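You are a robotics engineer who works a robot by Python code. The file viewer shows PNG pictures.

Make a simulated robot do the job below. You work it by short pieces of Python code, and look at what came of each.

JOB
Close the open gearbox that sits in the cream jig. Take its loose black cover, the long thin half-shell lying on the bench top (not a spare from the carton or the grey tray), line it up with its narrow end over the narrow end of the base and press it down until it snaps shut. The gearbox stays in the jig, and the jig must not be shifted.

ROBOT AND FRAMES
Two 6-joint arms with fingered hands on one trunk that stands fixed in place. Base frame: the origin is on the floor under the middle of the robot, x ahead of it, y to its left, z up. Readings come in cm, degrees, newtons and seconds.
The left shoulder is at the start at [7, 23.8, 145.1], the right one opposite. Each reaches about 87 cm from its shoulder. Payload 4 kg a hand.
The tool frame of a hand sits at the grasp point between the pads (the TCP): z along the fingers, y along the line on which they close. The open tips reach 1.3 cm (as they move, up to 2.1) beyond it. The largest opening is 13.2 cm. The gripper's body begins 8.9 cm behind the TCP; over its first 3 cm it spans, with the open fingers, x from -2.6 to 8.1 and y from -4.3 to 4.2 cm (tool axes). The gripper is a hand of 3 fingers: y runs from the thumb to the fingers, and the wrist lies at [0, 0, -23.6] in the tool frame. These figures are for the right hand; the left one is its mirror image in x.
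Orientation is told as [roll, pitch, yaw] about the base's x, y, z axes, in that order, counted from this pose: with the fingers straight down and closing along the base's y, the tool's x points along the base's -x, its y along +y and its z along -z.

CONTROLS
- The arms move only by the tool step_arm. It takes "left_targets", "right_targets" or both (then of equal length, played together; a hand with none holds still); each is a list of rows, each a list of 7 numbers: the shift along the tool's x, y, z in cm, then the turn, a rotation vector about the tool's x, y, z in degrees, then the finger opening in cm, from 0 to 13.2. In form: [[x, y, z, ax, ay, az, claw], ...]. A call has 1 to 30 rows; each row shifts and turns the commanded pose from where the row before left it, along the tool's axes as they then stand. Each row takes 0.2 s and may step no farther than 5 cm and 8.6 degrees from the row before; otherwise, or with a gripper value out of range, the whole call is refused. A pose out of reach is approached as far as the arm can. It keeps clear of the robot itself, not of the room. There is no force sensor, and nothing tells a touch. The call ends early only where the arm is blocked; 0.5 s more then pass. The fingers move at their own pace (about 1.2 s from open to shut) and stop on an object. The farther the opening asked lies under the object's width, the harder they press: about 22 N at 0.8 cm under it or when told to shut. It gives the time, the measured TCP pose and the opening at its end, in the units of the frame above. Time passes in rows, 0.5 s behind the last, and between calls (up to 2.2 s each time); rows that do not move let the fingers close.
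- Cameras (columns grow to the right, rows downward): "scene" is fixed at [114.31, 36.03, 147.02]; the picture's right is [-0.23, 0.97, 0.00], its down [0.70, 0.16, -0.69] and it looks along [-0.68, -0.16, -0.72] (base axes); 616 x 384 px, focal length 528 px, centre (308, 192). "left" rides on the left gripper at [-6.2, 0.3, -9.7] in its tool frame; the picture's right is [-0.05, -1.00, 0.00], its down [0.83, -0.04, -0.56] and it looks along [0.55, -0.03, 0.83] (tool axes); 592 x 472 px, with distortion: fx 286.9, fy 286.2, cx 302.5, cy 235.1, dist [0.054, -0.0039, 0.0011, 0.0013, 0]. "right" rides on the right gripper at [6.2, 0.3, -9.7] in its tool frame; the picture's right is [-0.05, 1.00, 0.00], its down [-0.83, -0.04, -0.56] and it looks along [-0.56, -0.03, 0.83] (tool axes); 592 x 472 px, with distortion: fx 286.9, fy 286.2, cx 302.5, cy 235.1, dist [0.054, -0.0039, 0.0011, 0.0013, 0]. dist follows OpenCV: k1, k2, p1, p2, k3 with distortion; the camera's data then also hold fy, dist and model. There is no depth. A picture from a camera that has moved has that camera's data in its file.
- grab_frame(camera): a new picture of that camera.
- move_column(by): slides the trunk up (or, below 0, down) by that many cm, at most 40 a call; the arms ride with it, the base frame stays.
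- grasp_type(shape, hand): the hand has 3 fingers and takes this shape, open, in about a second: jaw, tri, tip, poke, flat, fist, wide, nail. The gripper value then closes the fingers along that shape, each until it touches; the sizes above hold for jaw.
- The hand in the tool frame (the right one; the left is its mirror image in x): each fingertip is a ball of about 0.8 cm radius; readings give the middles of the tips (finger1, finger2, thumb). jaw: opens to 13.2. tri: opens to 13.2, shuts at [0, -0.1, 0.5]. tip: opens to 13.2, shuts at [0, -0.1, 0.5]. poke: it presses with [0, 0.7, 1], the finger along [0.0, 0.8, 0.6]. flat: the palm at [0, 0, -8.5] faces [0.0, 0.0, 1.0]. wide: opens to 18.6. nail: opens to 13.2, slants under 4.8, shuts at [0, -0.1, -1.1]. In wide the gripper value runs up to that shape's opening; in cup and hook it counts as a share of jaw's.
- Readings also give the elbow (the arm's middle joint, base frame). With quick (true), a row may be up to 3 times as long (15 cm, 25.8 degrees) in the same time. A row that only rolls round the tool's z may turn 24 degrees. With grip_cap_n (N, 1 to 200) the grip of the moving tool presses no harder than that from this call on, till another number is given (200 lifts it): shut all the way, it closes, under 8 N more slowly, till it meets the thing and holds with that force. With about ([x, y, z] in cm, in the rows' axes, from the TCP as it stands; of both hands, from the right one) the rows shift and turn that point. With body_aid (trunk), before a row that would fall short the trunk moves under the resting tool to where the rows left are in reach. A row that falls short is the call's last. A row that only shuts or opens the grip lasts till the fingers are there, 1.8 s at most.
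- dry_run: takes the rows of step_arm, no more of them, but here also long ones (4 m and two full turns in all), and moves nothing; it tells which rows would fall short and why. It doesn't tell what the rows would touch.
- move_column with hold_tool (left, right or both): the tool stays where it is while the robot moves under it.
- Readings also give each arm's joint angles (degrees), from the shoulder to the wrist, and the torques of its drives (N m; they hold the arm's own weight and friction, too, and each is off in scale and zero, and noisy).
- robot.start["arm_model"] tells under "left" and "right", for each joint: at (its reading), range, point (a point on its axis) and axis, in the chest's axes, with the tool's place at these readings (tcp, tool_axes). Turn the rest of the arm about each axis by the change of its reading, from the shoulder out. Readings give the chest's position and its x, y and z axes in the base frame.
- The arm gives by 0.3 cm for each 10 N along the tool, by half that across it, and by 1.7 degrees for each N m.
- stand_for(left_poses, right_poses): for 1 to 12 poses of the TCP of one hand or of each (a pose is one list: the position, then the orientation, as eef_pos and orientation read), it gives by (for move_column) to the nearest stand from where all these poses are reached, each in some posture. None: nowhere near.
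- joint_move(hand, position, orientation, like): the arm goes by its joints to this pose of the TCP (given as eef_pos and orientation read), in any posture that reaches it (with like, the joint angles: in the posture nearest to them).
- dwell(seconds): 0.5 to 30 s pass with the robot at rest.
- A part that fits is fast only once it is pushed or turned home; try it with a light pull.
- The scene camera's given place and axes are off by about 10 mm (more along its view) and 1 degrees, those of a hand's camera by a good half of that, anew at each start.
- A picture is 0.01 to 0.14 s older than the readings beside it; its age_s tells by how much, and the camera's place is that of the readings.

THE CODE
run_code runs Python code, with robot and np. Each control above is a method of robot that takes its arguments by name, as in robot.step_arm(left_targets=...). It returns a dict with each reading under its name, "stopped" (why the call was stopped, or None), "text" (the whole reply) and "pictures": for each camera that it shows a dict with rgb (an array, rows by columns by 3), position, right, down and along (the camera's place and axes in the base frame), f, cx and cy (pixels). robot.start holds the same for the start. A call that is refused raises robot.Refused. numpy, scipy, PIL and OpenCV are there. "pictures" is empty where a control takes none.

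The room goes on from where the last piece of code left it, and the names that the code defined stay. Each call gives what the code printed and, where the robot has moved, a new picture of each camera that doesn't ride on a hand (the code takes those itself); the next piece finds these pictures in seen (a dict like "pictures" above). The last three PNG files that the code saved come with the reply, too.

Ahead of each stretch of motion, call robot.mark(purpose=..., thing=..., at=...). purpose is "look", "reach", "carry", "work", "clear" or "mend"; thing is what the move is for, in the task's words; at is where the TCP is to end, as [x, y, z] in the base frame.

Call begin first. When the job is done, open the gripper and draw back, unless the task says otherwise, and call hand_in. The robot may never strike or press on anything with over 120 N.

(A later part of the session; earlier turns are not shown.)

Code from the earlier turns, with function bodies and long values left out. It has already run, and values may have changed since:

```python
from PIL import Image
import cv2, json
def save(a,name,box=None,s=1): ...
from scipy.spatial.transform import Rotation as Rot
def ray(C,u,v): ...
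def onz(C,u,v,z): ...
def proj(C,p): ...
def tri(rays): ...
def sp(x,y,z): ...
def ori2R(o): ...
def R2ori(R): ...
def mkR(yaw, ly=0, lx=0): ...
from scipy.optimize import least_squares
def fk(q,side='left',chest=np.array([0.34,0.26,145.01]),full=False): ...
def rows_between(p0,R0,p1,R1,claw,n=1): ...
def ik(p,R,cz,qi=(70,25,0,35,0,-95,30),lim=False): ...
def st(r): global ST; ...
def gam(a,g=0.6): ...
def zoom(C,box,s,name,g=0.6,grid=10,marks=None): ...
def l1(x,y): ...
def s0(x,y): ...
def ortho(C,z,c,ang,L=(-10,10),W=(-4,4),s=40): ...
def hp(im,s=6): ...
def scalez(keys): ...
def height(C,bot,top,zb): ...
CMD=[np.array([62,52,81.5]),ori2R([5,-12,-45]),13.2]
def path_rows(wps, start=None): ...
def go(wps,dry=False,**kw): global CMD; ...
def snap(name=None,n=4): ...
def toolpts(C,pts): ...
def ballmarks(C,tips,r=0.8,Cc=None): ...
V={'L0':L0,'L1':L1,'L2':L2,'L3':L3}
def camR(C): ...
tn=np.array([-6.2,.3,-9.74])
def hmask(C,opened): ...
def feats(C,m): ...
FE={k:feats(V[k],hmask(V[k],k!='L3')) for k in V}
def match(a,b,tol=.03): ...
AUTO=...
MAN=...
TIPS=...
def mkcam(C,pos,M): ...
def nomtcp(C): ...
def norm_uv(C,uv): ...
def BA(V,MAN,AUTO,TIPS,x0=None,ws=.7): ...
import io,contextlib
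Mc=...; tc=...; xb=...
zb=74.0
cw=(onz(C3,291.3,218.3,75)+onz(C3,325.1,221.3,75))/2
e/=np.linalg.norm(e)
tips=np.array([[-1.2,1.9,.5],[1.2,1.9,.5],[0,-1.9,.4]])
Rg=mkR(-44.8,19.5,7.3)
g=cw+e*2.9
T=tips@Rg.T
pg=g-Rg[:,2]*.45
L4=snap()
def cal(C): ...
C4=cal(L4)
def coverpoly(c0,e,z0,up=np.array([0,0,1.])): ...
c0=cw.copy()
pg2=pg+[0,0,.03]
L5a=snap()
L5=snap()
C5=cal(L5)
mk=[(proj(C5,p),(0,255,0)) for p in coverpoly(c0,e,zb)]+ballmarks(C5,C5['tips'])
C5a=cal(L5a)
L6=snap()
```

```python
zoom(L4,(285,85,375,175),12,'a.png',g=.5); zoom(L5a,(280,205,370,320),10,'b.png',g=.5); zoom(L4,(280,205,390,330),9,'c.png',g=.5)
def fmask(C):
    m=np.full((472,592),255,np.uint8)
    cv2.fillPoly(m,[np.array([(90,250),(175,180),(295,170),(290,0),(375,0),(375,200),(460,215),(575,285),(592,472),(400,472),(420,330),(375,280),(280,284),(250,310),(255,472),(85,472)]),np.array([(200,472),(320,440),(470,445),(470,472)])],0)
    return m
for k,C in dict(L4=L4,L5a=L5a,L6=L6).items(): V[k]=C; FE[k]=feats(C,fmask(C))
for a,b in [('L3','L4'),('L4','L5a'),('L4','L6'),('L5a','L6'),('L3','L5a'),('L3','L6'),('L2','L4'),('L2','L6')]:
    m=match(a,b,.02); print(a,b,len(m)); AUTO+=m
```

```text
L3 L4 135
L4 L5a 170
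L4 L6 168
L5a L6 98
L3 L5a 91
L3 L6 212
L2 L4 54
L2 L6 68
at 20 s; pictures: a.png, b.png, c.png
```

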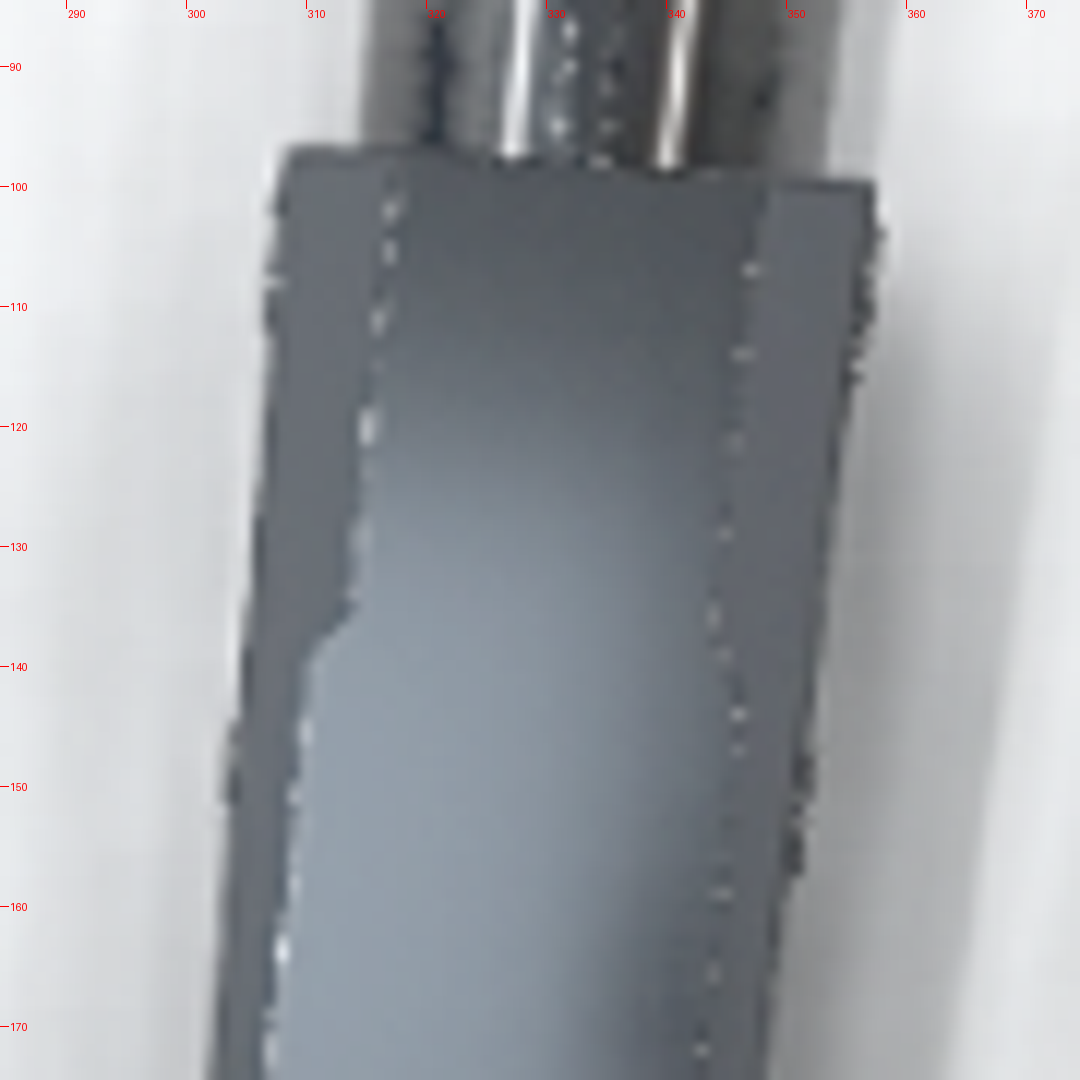

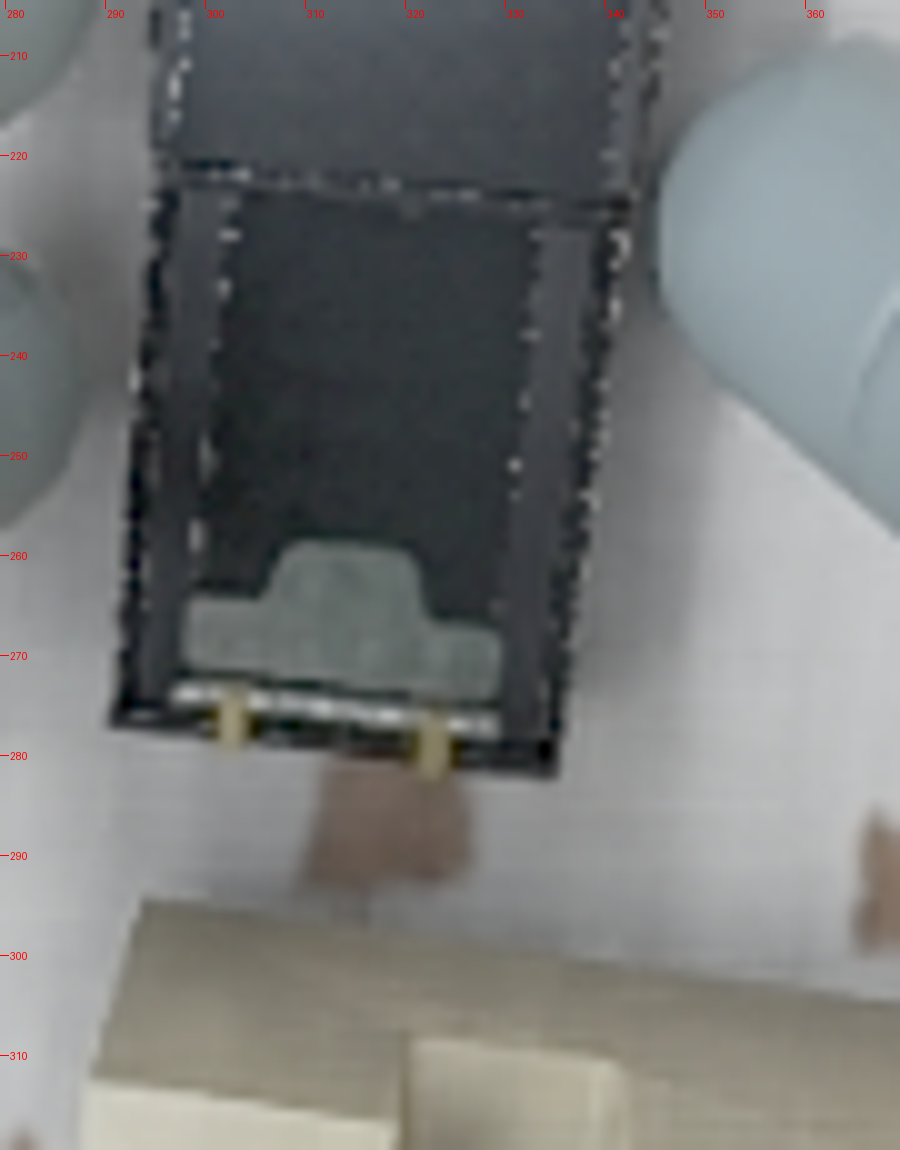

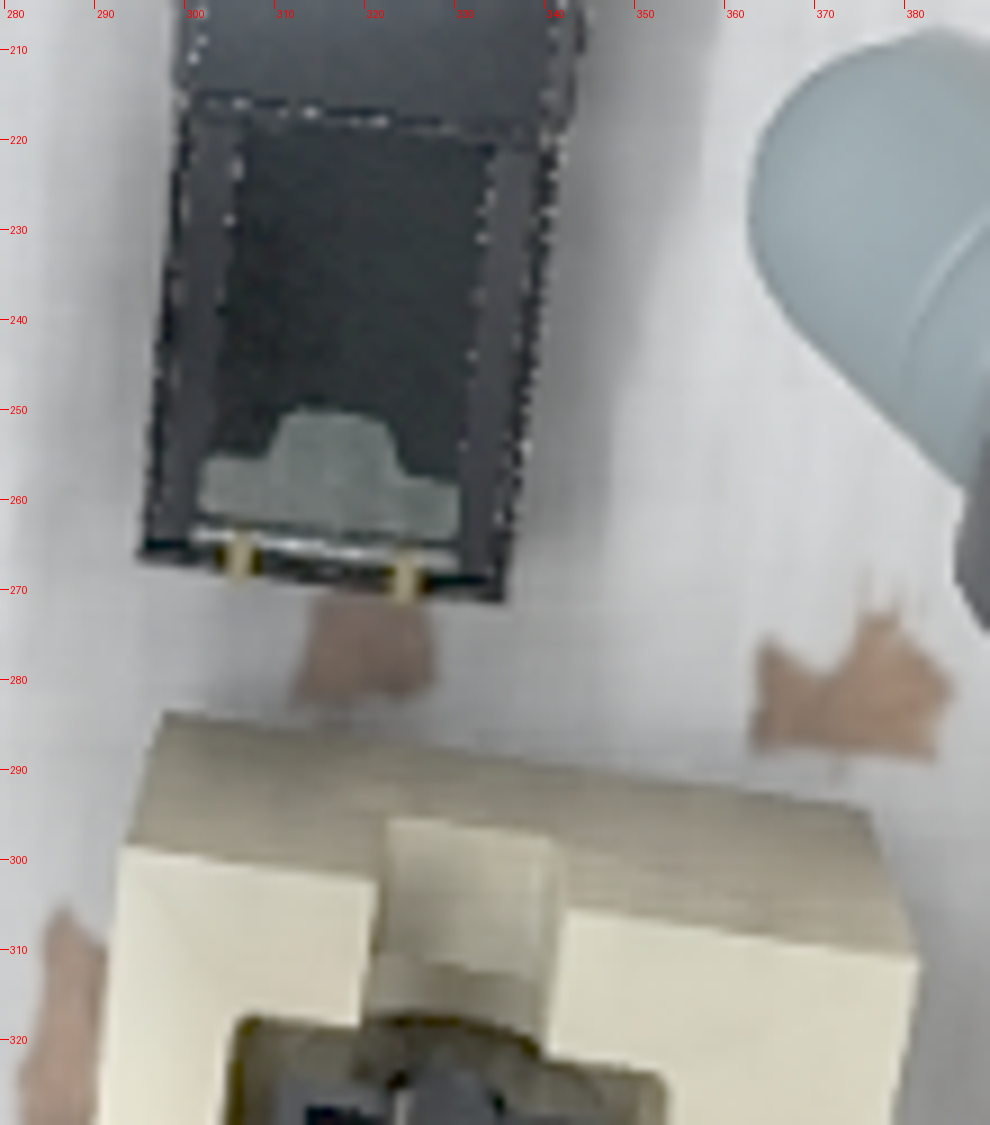

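```python
MAN['csL'].update(L4=(308.3,96.4),L5a=(304.6,87.9)); MAN['csR'].update(L4=(357.2,99.5),L5a=(359.8,91.6))
MAN['cwL'].update(L4=(294.6,266.6),L5a=(290.3,277)); MAN['cwR'].update(L4=(335.5,271.5),L5a=(335.2,282.2))
MAN['plate'].update(L4=(316.6,250),L5a=(314.3,258.6))
MAN['j2'].update(L4=(293,298.2),L5a=(288.2,312.2)); MAN['j2b'].update(L4=(297.8,283.3),L5a=(293.8,294.3))
MAN['j1'].update(L4=(381.5,311.3)); MAN['j1b'].update(L4=(375.8,294.2))
MAN['cmid']=dict(L3=(312,174.3),L4=(320.6,217.6),L5a=(318.6,223))
TIPS+= [('L4',0,(255.5,199.3)),('L4',1,(258.3,241.8)),('L4',2,(382.5,227))]
xb,CS,tc,Mc,PT,XX=BA(V,MAN,AUTO,TIPS,xb)
zs=XX[len(MAN):,2]; zs=zs[(zs>73.5)&(zs<74.5)]; print('bench',np.median(zs),len(zs),zs.std())
for k in V:
    if 'cmd' in V[k]: print(k,CS[k]['tcp'],V[k]['cmd'][0],CS[k]['tcp']-V[k]['cmd'][0])
```

```text
x [-0.83  0.77 -1.11 -0.4  -0.25  0.39 -0.    0.55  0.31 -1.21 -0.54 -0.72] 
sd [0.06 0.07 0.07 0.14 0.22 0.09 0.29 0.29 0.4  0.27 0.18 0.13] 
views [[-0.01  0.01 -0.02  0.02  0.   -0.02]
 [ 0.01 -0.02  0.05 -0.04 -0.    0.01]
 [ 0.08  0.03 -0.01 -0.01 -0.01 -0.  ]
 [-0.02  0.   -0.07  0.05 -0.03  0.01]
 [ 0.04  0.03  0.01  0.05 -0.02  0.01]
 [-0.07 -0.06 -0.01 -0.04  0.05 -0.01]
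 [-0.02 -0.    0.04 -0.03  0.03  0.02]] med res 0.08115942787365363
j2 [70.97 47.72 75.93] 1.0
j1 [67.7  44.5  75.97] 0.5
j3 [60.91 57.96 76.03] 0.7
j4 [57.6  54.82 75.94] 0.6
j2b [70.95 47.73 73.95] 0.5
j1b [67.73 44.5  74.07] 0.3
spotA [64.   47.03 73.98] 0.3
spotB [62.57 59.16 73.99] 0.3
spot2 [61.37 64.85 74.  ] 0.4
spot3 [47.39 62.76 74.07] 0.4
bnL [69.32 47.89 76.14] 0.4
bnR [67.95 46.53 76.05] 0.5
mot [61.98 53.97 76.44] 0.3
motBL [61.23 55.53 76.5 ] 1.5
motBR [60.37 54.7  76.46] 1.6
hole [63.7  53.12 74.95] 0.6
pnL [69.75 47.89 75.9 ] 0.0
pnR [67.93 46.09 75.92] 0.1
pwL [60.9 56.9 76.1] 0.5
pwR [58.99 55.22 75.95] 0.4
plate [72.07 45.28 74.94] 0.6
cwL [72.06 46.83 74.93] 0.6
cwR [70.48 45.24 74.92] 0.9
csR [76.54 39.21 75.19] 0.9
csL [78.08 40.81 75.39] 1.1
estop [14.27 11.76 24.65] 2.7
led [ 14.21 -12.1   24.53] 0.3
cartA [16.52 43.61 49.28] 0.9
cartB [-4.11 66.35 47.67] 0.6
cmid [73.36 43.92 75.34] 0.5
L2 0 [ 1.07 -1.7 ]
L2 1 [-0.46 -0.61]
L2 2 [0.68 2.11]
L3 0 [ 1.46 -1.16]
L3 1 [-0.78  0.82]
L3 2 [-1.41  0.7 ]
L4 0 [-0.7  -0.24]
L4 1 [-0.41 -0.29]
L4 2 [1.31 1.22]
[[0.6, 0.7], [-0.6, -0.4], [0.5, -0.4], [-0.4, 0.2], [-0.4, 0.9], [0.5, -0.0]]
bench 73.9748751166942 860 0.1588509629100433
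L2 [61.95 51.99 81.61] [62.  52.  81.5] [-0.05 -0.01  0.11]
L3 [71.22 44.9  80.88] [71.3 44.9 81. ] [-0.08 -0.   -0.12]
L4 [73.15 44.05 77.11] [73.18 44.01 77.12] [-0.03  0.04 -0.01]
L5a [73.13 44.04 75.63] [73.18 44.01 75.55] [-0.05  0.02  0.08]
L6 [73.11 44.06 79.38] [73.18 44.01 79.45] [-0.07  0.05 -0.07]
at 20 s; pictures: none, as the robot has not moved
```

```python
C6=CS['L6']; zb=73.98
zoom(L6,(285,20,365,130),9,'a.png',g=.5)
e45=np.array([1,1,0])/2**.5; em=np.array([1,-1,0])/2**.5; SH=np.array([7.0,23.7,100.55])
im=ortho(CS['L3'],zb,(72,42),-45,(-12,12),(-9,5),40)
from PIL import ImageDraw
I=Image.fromarray(im); d=ImageDraw.Draw(I)
for k in range(-9,6): d.line([0,(5-k)*40,15,(5-k)*40],fill=(255,0,0)); d.text((18,(5-k)*40-5),str(k),fill=(255,0,0))
I.save('b.png')
for uv in [(505,15),(480,130),(450,255)]: p=onz(C6,*uv,zb); print('edge',p,(p-SH)@e45)
for k in ['j1','j2','j3','j4']: print(k,(PT[k]-SH)@e45,(PT[k]-SH)@em)
print((np.array([72,42,0])-SH)@e45)
```

```text
edge [75.08 31.06 73.98] 53.3447447426139
edge [71.19 34.63 73.98] 53.117448889264246
edge [66.03 39.77 73.98] 53.106415212589226
j1 57.62334192018997 28.213517556342566
j2 62.22239228623858 28.248516052325293
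j3 62.344007729583524 13.895053157545874
j4 57.78257545822378 13.778210289687912
58.9019948728394
at 20 s; pictures: a.png, b.png
```

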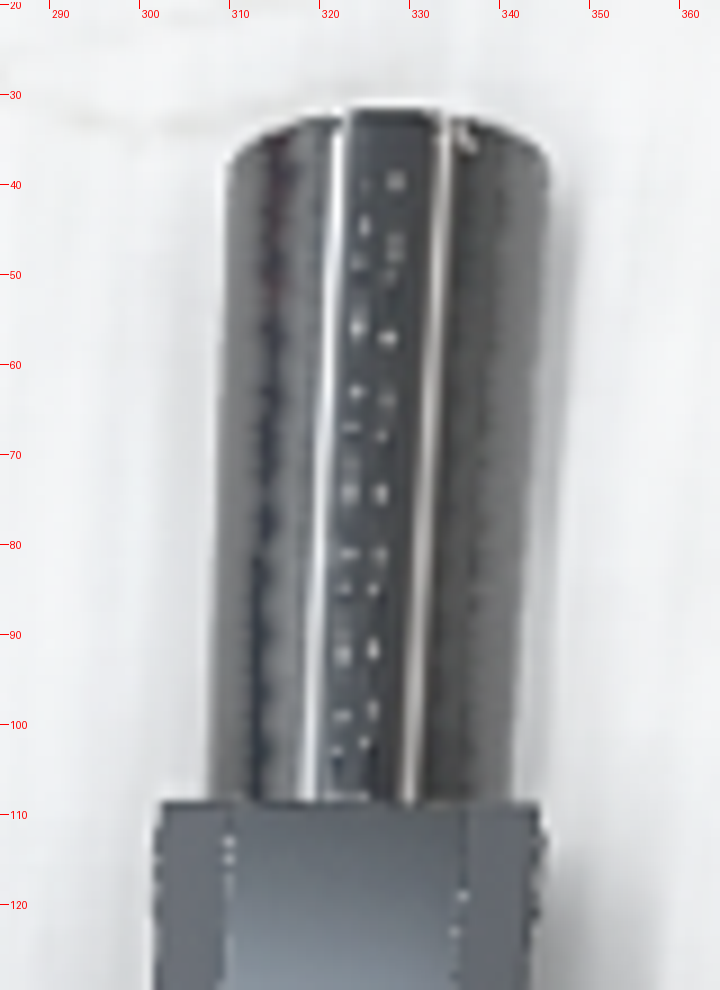

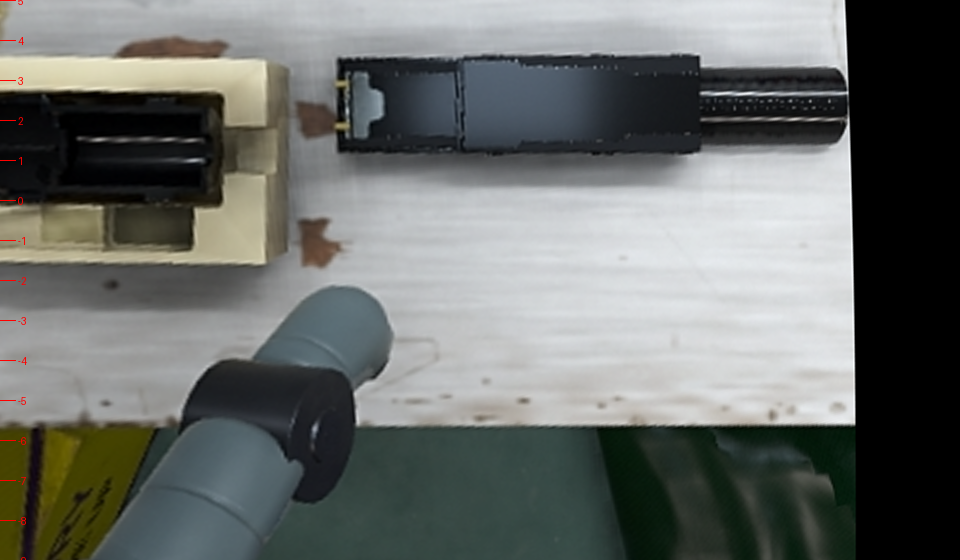

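```python
sL=onz(C6,302.5,108.5,zb+1.33); sR=onz(C6,344.3,108.8,zb+1.33); wR=onz(C6,334.2,258.2,zb+.95); nL=onz(C6,309.5,38,zb+.1); nR=onz(C6,345.7,38.3,zb+.1)
for n,p in dict(sL=sL,sR=sR,wR=wR,nL=nL,nR=nR).items(): print(n,p,((p-SH)@e45).round(2),((p-SH)@em).round(2))
print(np.degrees(np.arctan2(*(sR-wR)[[1,0]])))
def rakepose(a,b,ly,lx,op,zf):
    R=mkR(-45,ly,lx); c=SH+a*e45+b*em; p=c-R[:,2]*.45
    f=R@np.array([1.2,op/2+.8,.52]); p[2]=zf-f[2]; return p,R
b0=((wR-SH)@em)+4.8
seq=[(56.9,4.3,13.2,75.1),(56.75,3.9,12.7,75.1),(56.45,3.1,11.8,75.08),(56.15,2.4,10.6,75.06),(56,2,9,75.05),(56,2,7.3,75.05),(56,2,5.7,75.05),(56,2,4.4,75.0),(56,2,3.6,74.95)]
WP=[]
for a,lx,op,zf in seq:
    p,R=rakepose(a,b0,6,lx,op,zf); WP.append((p,R,op,1,'l'))
    th=p+R@[0,-op/2-.88,.38]; f2=p+R@[1.2,op/2+.8,.52]; f1=p+R@[-1.2,op/2+.8,.48]
    print(p,np.linalg.norm(p-23.64*R[:,2]-SH).round(2),'thumb',((th-SH)@e45).round(2),(th[2]-zb).round(2),'fing pad',((f2-SH)@e45-.8).round(2),(f2[2]-zb).round(2),(f1[2]-zb).round(2))
p0,R0=WP[0][:2]
W1=[(p0+[0,0,2.2],R0,13.2,7,'io'),(p0,R0,13.2,3,'io')]
go(W1+WP[1:]+[(WP[-1][0]+[0,0,3.9],WP[-1][1],3.6,4,'io')],dry=True)
```

```text
sL [78.28 41.28 75.31] 62.84 37.97
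sR [76.8  39.62 75.31] 60.61 38.1
wR [70.46 45.31 74.93] 60.16 29.6
nL [80.93 38.74 74.08] 62.91 41.64
nR [79.61 37.32 74.08] 60.97 41.72
-41.91218556197589
[71.5  39.62 75.19] 63.68 thumb 49.44 0.27 fing pad 63.48 1.12 1.41
[71.4  39.52 75.26] 63.7 thumb 49.53 0.41 fing pad 63.09 1.12 1.41
[71.19 39.31 75.36] 63.72 thumb 49.68 0.64 fing pad 62.34 1.1 1.39
[70.98 39.1  75.45] 63.71 thumb 49.97 0.83 fing pad 61.45 1.08 1.37
[70.88 39.   75.51] 63.73 thumb 50.62 0.96 fing pad 60.5 1.07 1.36
[70.88 39.   75.54] 63.73 thumb 51.47 1.02 fing pad 59.65 1.07 1.36
[70.88 39.   75.57] 63.73 thumb 52.27 1.08 fing pad 58.85 1.07 1.36
[70.88 39.   75.54] 63.73 thumb 52.92 1.07 fing pad 58.2 1.02 1.31
[70.88 39.   75.5 ] 63.73 thumb 53.32 1.05 fing pad 57.8 0.97 1.26
every row is in reach
left fingertips at the last pose, as now bent (base frame): [[72.1, 38.4, 78.9], [70.5, 40.1, 78.7], [70.5, 38.5, 78.9]]
at 20 s; pictures: scene
```

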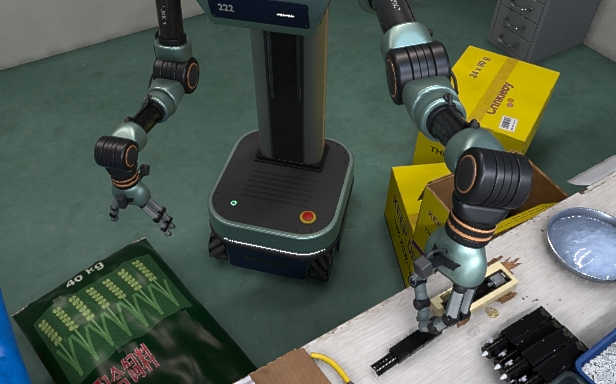

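```python
robot.mark(purpose='mend',thing='loose black cover',at=[float(v) for v in WP[-1][0]])
go(W1,grip_cap_n=8)
L7=snap('l7.png'); C7=cal(L7)
```

```text
t 22.6 pos [71.58, 39.49, 74.92] ori [4.4, -6.0, -45.1] open 13.16 q [75.5, 15.1, 0.0, 24.9, 6.7, -93.8, 31.6] chest [0.27, 0.02, 100.5] stopped None
 cmd [71.5  39.62 75.19] [  4.3  -6.  -45. ] tips [[-1.18, 7.41, 0.45], [1.23, 7.58, 0.55], [-0.08, -7.49, 0.37]] tq [17.88, 2.05, 0.02, 5.86, 0.13, 0.14, -0.01]
at 23 s; pictures: scene, l7.png
```

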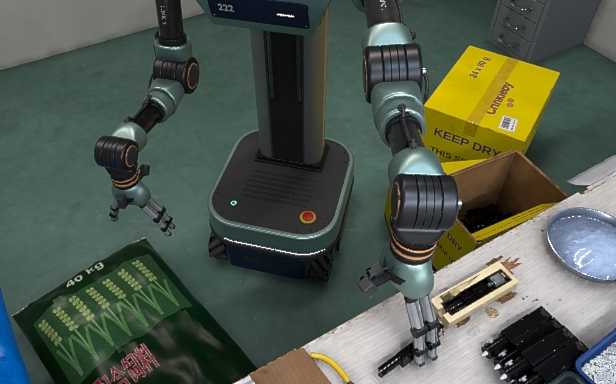

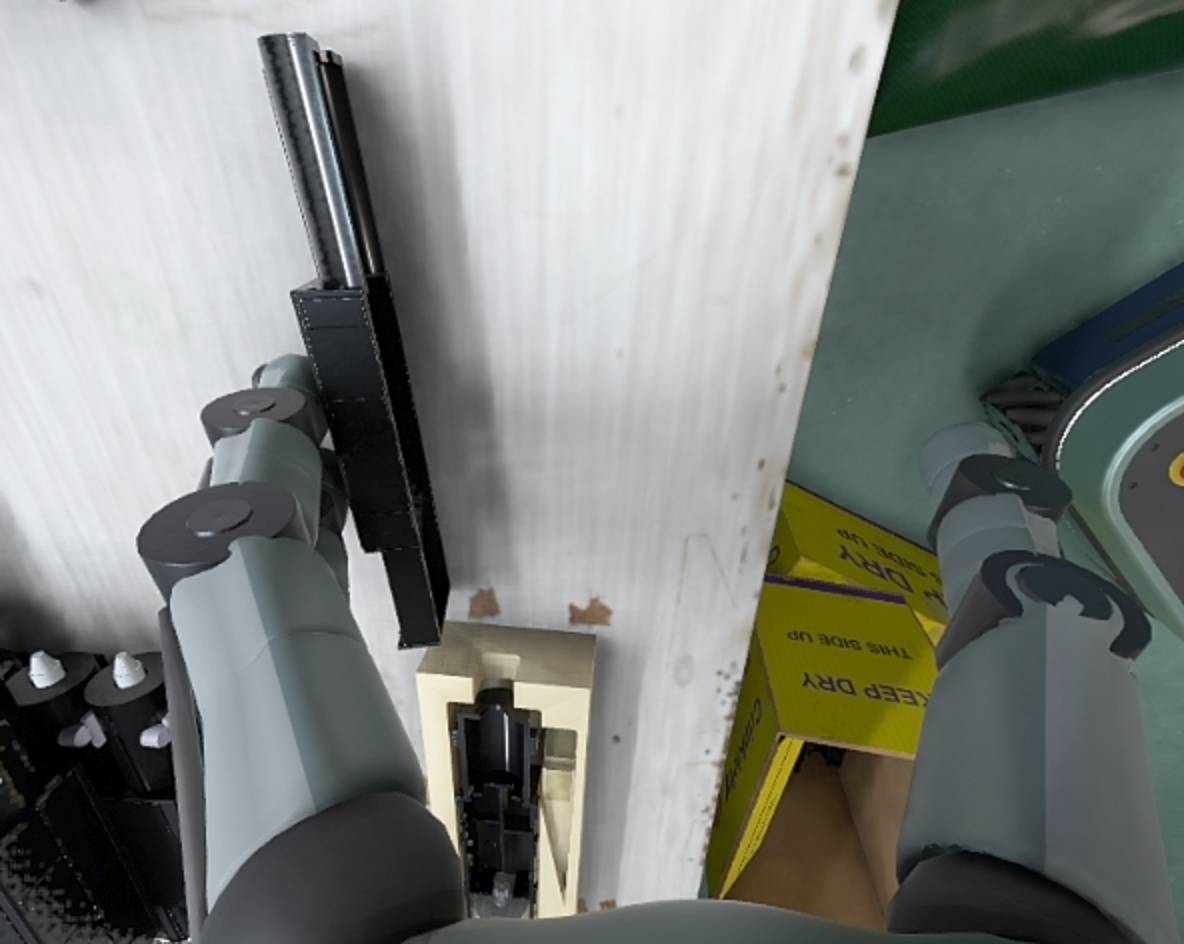

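```python
r=robot.grab_frame(camera='left'); print(r.keys(), r['text']); print({k:v for k,v in r['pictures']['left'].items() if k in('position','along')}, L7['position'], L7['tcp']+L7['R']@tn)
zoom(L7,(115,10,235,170),7,'a.png',g=.45); zoom(L7,(115,160,255,350),6,'b.png',g=.45)
S7=dict(seen['scene']); S7['rgb']=np.mean([robot.grab_frame(camera='scene')['pictures']['scene']['rgb'] for i in range(4)],0).astype(np.uint8)
zoom(S7,(360,300,470,384),12,'c.png',g=.5)
```

```text
dict_keys(['stopped', 'text', 'taken', 'pictures']) taken
{'position': array([74.92, 35.64, 85.45]), 'along': array([-0.3 ,  0.35, -0.88])} [74.92 35.64 85.45] [74.9  35.53 85.25]
at 23 s; pictures: a.png, b.png, c.png
```

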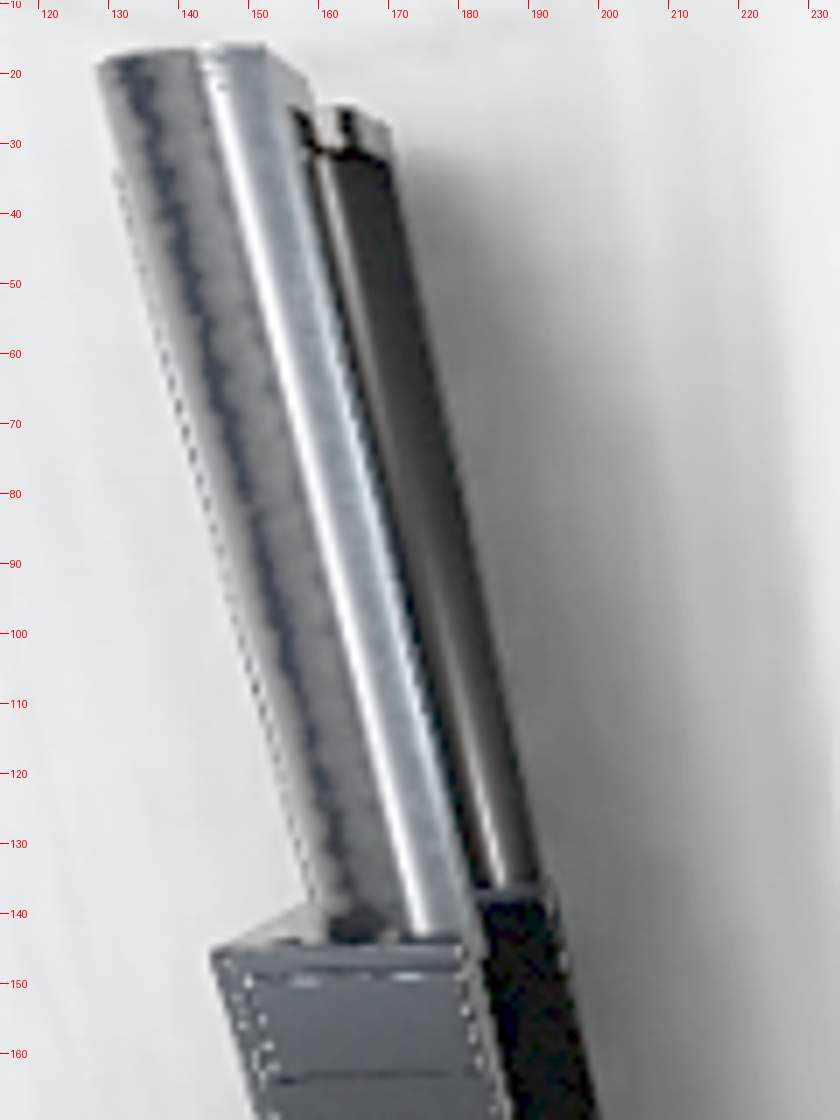

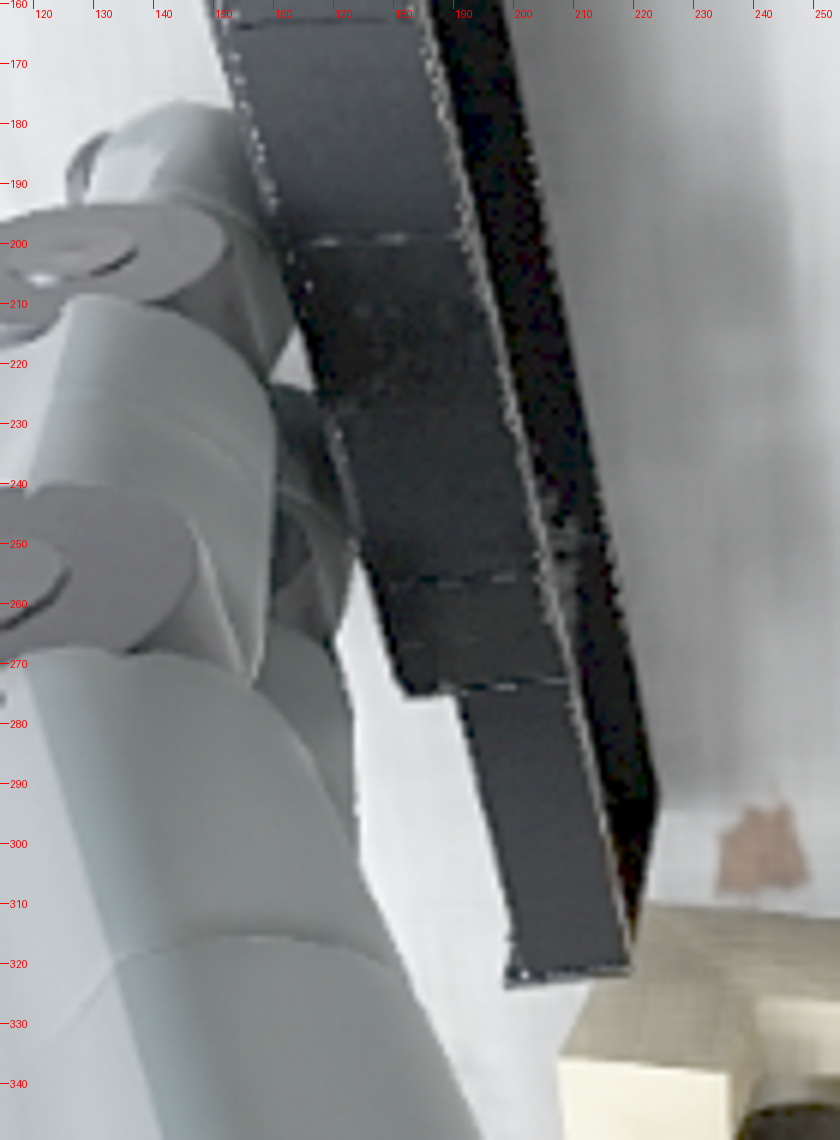

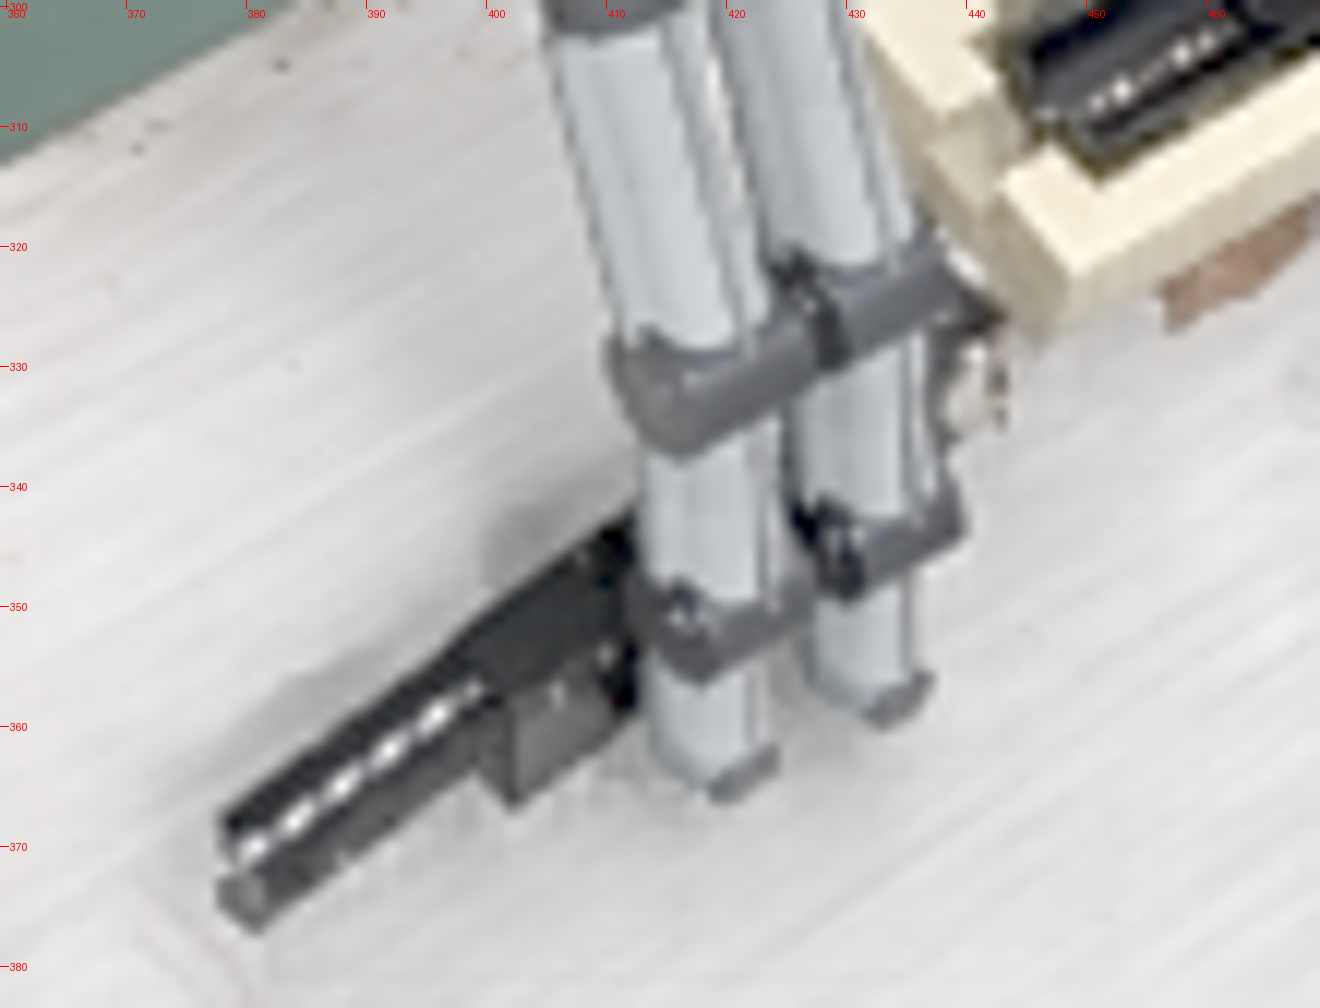

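```python
for k,C in dict(L7=L7).items():
    m=hmask(C,True); cv2.fillPoly(m,[np.array([(115,0),(190,0),(235,335),(150,335)])],0); V[k]=C; FE[k]=feats(C,m)
for a,b in [('L3','L7'),('L4','L7'),('L5a','L7'),('L6','L7')]:
    m=match(a,b,.02); print(a,b,len(m)); AUTO+=m
MAN['j2'].update(L7=(207.5,335.5)); MAN['j2b'].update(L7=(222,309.7))
with contextlib.redirect_stdout(io.StringIO()) as o: xb,CS,tc,Mc,PT,XX=BA(V,MAN,AUTO,TIPS,xb)
print(o.getvalue()[:900]); C7=CS['L7']; print('tcp7',C7['tcp'],R2ori(C7['R']))
obs=[((8.47,-1.11,'H'),(144.7,145.5)),((8.47,-1.11,0),(181.5,144)),((2.95,-1.11,'H'),(181.5,275.5)),((2.95,-1.11,0),(209.5,272.5)),((0,-1.11,0),(219.6,321.5)),((0,-1.11,'h'),(198.7,324)),((0,1.11,0),(224.5,293)),((8.47,1.11,0),(193,137)),(('L',-.93,0),(152.5,16)),(('L',.93,0),(170.5,30))]
sobs=[((8.47,-1.11,'H'),(402.2,357.3)),((8.47,1.11,'H'),(402.2,367))]
def cR(yaw,pitch,roll): return Rot.from_euler('ZYX',[yaw,pitch,roll],degrees=True).as_matrix()
def f(x):
    R=cR(*x[3:6]); D={'H':x[6],'h':x[7],'L':x[8]}; r=[]
    for C,ob in ((C7,obs),(CS['S'],sobs)):
        for p,uv in ob: r+=list(proj(C,x[:3]+R@[D.get(v,v) for v in p])[0]-uv)
    return r
s=least_squares(f,[72,47,75.1,-40,0,-85,1.33,.95,12.35]); print(s.x,np.round(s.fun,1))
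x7=s.x; R7=cR(*x7[3:6])
for p in [(0,1.11,0),(0,1.11,.95),(2.95,1.11,1.33),(8.47,1.11,0),(8.47,1.11,1.33),(8.47,-1.11,1.33),(2.95,-1.11,1.33),(8.47,-1.11,0)]:
    q=x7[:3]+R7@p; print(p,((q-SH)@e45).round(2),((q-SH)@em).round(2),(q[2]-zb).round(2))
for t in toolpts(C7,L7['tips']): print('tip',((t-SH)@e45).round(2),((t-SH)@em).round(2),(t[2]-zb).round(2),R7.T@(t-x7[:3]))
```

```text
L3 L7 64
L4 L7 41
L5a L7 31
L6 L7 35
x [-0.83  0.79 -1.1  -0.43 -0.18  0.34  0.    0.66  0.24 -1.17 -0.61 -0.73] 
sd [0.06 0.06 0.07 0.13 0.19 0.09 0.28 0.27 0.38 0.26 0.17 0.13] 
views [[-0.01 -0.   -0.02  0.    0.   -0.02]
 [ 0.02 -0.02  0.05 -0.05  0.    0.01]
 [ 0.09  0.02 -0.   -0.02 -0.    0.  ]
 [-0.01  0.02 -0.06  0.04 -0.03  0.02]
 [ 0.04  0.05  0.01  0.03  0.    0.01]
 [-0.07 -0.04  0.   -0.09  0.06 -0.02]
 [-0.02  0.01  0.04 -0.02 -0.    0.02]
 [-0.03 -0.03 -0.02  0.13 -0.02 -0.02]] med res 0.08228987651393635
j2 [70.98 47.73 75.96] 1.0
j1 [67.71 44.5  76.  ] 0.5
j3 [60.91 57.94 76.05] 0.7
j4 [57.61 54.79 75.97] 0.6
j2b [70.92 47.73 73.95] 2.3
j1b [67.74 44.51 74.11] 0.3
spotA [64.01 47.03 74.01] 0.3
spotB [62.57 59.14 74.02] 0.3
spot2 [61.36 64.83 74.02] 0.4
spot3 [47.39 62.72 74.1 ] 0.4
bnL [69.32 47.89 76.16] 0.4
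bnR [67.96 46.53 76.08] 0.5
mot [61.99 53.96 76.46] 0.3
motBL [61.24 55.51 76.53] 1.5
motBR [60.38
tcp7 [71.56 39.51 75.  ] [  4.44  -5.92 -45.13]
[ 71.47  46.32  75.22 -40.05   1.06 -78.13   1.21   0.99  12.1 ] [ 0.5  0.4 -0.4  0.4 -0.5 -0.6 -0.2 -0.6  0.2  0.4  0.1  0.6  0.2  0.7
  0.5 -1.1  0.4  1.  -0.7 -1.2  0.1  0.8  0.4  0.1]
(0, 1.11, 0) 61.8 29.55 0.16
(0, 1.11, 0.95) 62.73 29.47 0.35
(2.95, 1.11, 1.33) 63.36 32.38 0.37
(8.47, 1.11, 0) 62.53 37.99 -0.0
(8.47, 1.11, 1.33) 63.83 37.88 0.27
(8.47, -1.11, 1.33) 63.38 37.96 2.44
(2.95, -1.11, 1.33) 62.9 32.46 2.55
(8.47, -1.11, 0) 62.08 38.07 2.17
tip 64.25 35.65 1.26 [6.27 0.31 2.12]
tip 64.43 33.26 0.93 [3.91 0.76 2.42]
tip 49.39 34.63 0.08 [  3.99  -1.52 -12.53]
at 23 s; pictures: none, as the robot has not moved
```

```python
p1=CMD[0]-1.25*e45+[0,0,1.1]
robot.mark(purpose='mend',thing='loose black cover',at=[float(v) for v in p1])
go([(p1,CMD[1],13.2,5,'io')])
L8=snap('l8.png'); C8=cal(L8)
```

```text
t 24.1 pos [70.64, 38.56, 76.08] ori [4.4, -6.0, -45.1] open 13.19 q [70.5, 14.9, 0.0, 36.5, 8.0, -100.5, 33.3] chest [0.26, 0.02, 100.5] stopped None
 cmd [70.62 38.74 76.29] [  4.3  -6.  -45. ] tips [[-1.18, 7.41, 0.45], [1.17, 7.39, 0.49], [-0.08, -7.49, 0.37]] tq [17.65, 1.51, -0.13, 6.18, 0.09, 0.27, -0.04]
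at 24 s; pictures: scene, l8.png
```

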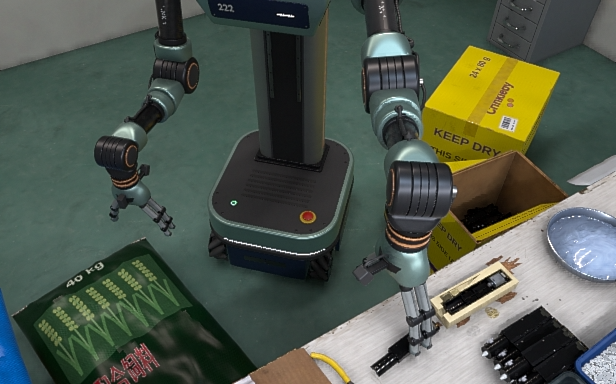

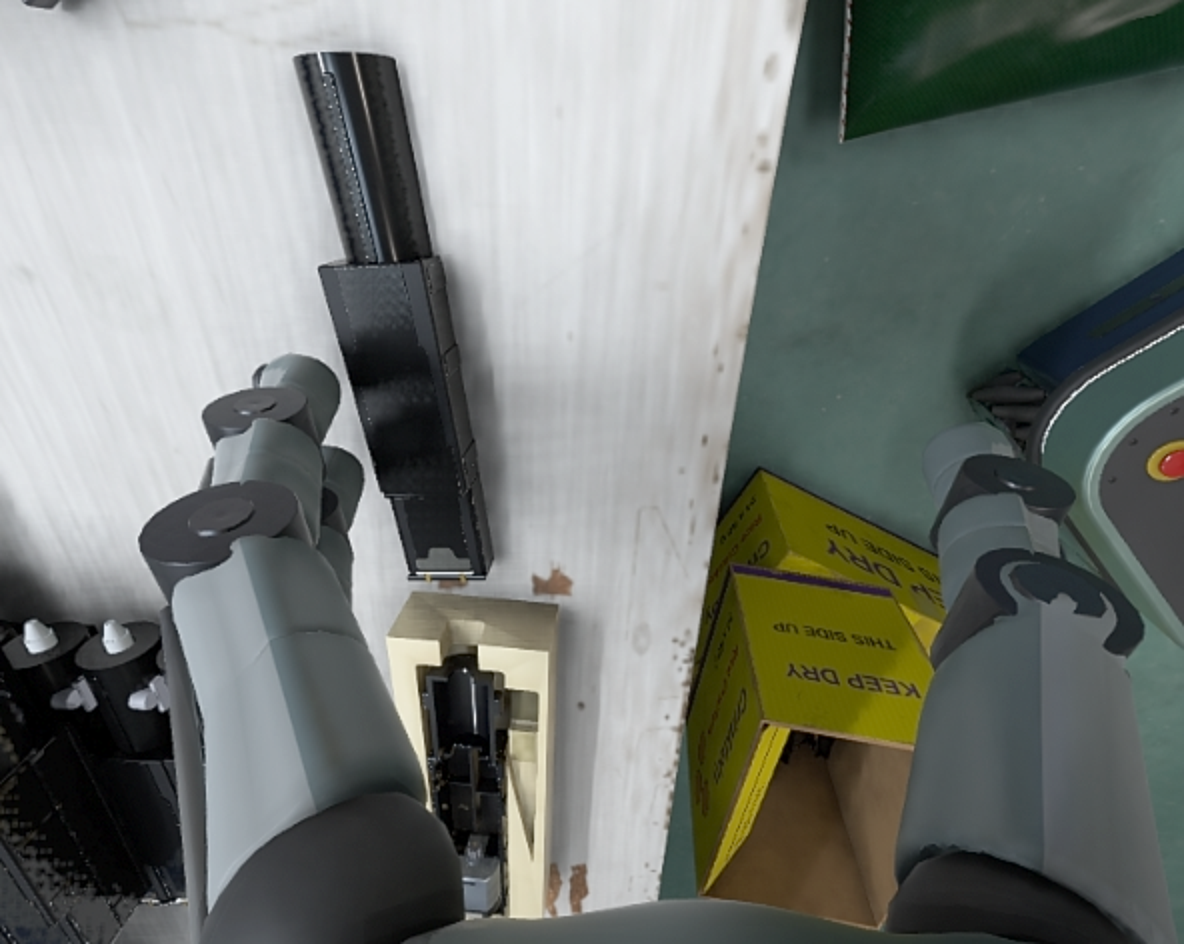

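```python
zoom(L8,(135,115,265,305),6,'a.png',g=.45)
def locate(C,ref,mask=None,tol=.02):
    # refine this view's pose on the fixed bench features
    uv,de=feats(C,mask); bf=cv2.BFMatcher(); X=[];U=[]
    for k in ref:
        for m,n in bf.knnMatch(de,FE[k][1],k=2):
            if m.distance<.72*n.distance:
                ur=tuple(FE[k][0][m.trainIdx]); p=KNOWN.get((k,ur))
                if p is not None and np.linalg.norm(proj(cal(C),p)[0]-uv[m.queryIdx])<9: X.append(p);U.append(uv[m.queryIdx])
    X=np.array(X);U=np.array(U); p0,R0=nomtcp(C)
    def mk(d):
        R=Rot.from_rotvec(np.radians(d[3:])).as_matrix()@R0; p=p0+d[:3]; D=mkcam(C,p+R@tc,R@Mc); D['tcp']=p;D['R']=R; return D
    s=least_squares(lambda d:np.r_[(proj(mk(d),X)-U).ravel()/.7,d[:3]/.07,d[3:]/.07],np.zeros(6),loss='cauchy',f_scale=1.5)
    D=mk(s.x); print('located',len(X),s.x,'res',np.median(np.abs(proj(D,X)-U)).round(2),'tcp',D['tcp'],R2ori(D['R'])); return D
def build_known():
    K={}
    for t,p in zip(AUTO,XX[len(MAN):]):
        ks=list(t); ra,rb=ray(CS[ks[0]],*t[ks[0]]),ray(CS[ks[1]],*t[ks[1]])
        ang=np.degrees(np.arccos(np.clip(ra[1]@rb[1],-1,1)))
        if ang>6 and 73.5<p[2]<79 and tri([ra,rb])[1][0]<.03:
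            for k in ks: K[(k,tuple(t[k]))]=p
    return K
KNOWN=build_known(); print(len(KNOWN))
C8=locate(L8,['L3','L4','L6','L7'],hmask(L8,True))
def ab(p): return np.array([(p-SH)@e45,(p-SH)@em,p[2]-zb])
for t in toolpts(C8,L8['tips']): print('tip',ab(t))
for n,uv,h in [('sL',(158.8,133.3),1.33),('sR',(211,129.5),1.33),('mL',(190.5,246.5),1.33),('wL',(203.8,290),.97),('wR',(242.5,289),.97)]: print(n,ab(onz(C8,*uv,zb+h)))
```

```text
971
located 79 [-0.01  0.04  0.04  0.03  0.01 -0.01] res 0.08 tcp [70.66 38.63 76.13] [  4.35  -6.02 -45.08]
tip [62.99 35.63  2.39]
tip [62.98 33.29  2.1 ]
tip [48.13 34.62  1.23]
sL [62.65 38.    1.33]
sR [60.42 38.31  1.33]
mL [62.07 32.51  1.33]
wL [61.85 29.41  0.97]
wR [59.6  29.71  0.97]
at 24 s; pictures: a.png
```

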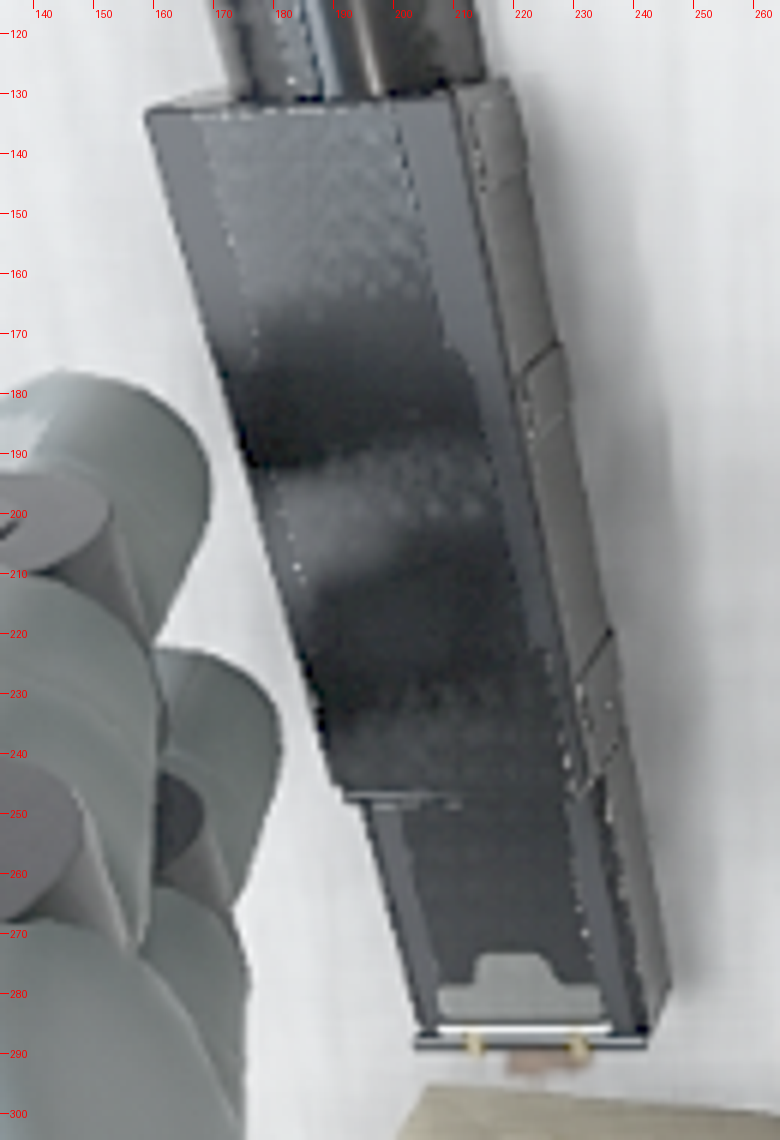

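```python
print(height(C8,(219.5,127.5),(211,129.5),zb),height(C8,(246.3,278.8),(242.5,287),zb))
CMD[0]=np.array([70.66,38.63,76.12])
b0=34.45
seq=[(56.35,3.2,13.2,75.0),(56.25,2.8,12.8,75.0),(56.1,2.3,12.0,75.0),(56,2,10.9,75.0),(56,2,9.7,75.0),(56,2,8.5,75.0),(56,2,7.3,75.0),(56,2,6.1,75.02),(56,2,5.0,75.02),(56,2,4.2,75.0),(56,2,3.7,74.95)]
WP=[]
for a,lx,op,zf in seq:
    p,R=rakepose(a,b0,6,lx,op,zf); WP.append((p,R,op,1,'l'))
p0,R0=WP[0][:2]
print(ab(p0+R0@[-1.2,7.4,.48]),np.linalg.norm(p0-23.64*R0[:,2]-SH))
W1=[(p0+[0,0,.95],R0,13.2,3,'io'),(p0,R0,13.2,3,'io')]
robot.mark(purpose='mend',thing='loose black cover',at=[float(v) for v in WP[-1][0]])
go(W1,grip_cap_n=9)
L9=snap('l9.png'); C9=locate(L9,['L3','L4','L6','L7'],hmask(L9,True))
for t in toolpts(C9,L9['tips']): print('tip',ab(t))
```

```text
(np.float64(1.03), np.float64(0.03), array([76.8 , 39.46, 73.98])) (np.float64(0.79), np.float64(0.01), array([70.17, 44.86, 73.98]))
[63.74 35.6   1.31] 63.63081779548322
t 25.5 pos [71.37, 39.34, 75.2] ori [3.3, -6.0, -44.9] open 13.19 q [76.0, 15.2, 0.0, 24.2, 7.2, -94.6, 31.7] chest [0.27, 0.02, 100.5] stopped None
 cmd [71.15 39.2  75.23] [  3.2  -6.  -45. ] tips [[-1.18, 7.41, 0.45], [1.17, 7.39, 0.49], [-0.08, -7.49, 0.37]] tq [18.67, 1.86, 0.07, 5.88, 0.03, 0.19, -0.1]
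located 99 [-0.04 -0.05  0.01  0.03  0.04 -0.05] res 0.09 tcp [71.2  39.28 75.22] [  3.28  -5.95 -44.91]
tip [63.84 35.55  1.34]
tip [63.82 33.21  1.05]
tip [48.96 34.56  0.45]
at 26 s; pictures: scene, l9.png
```

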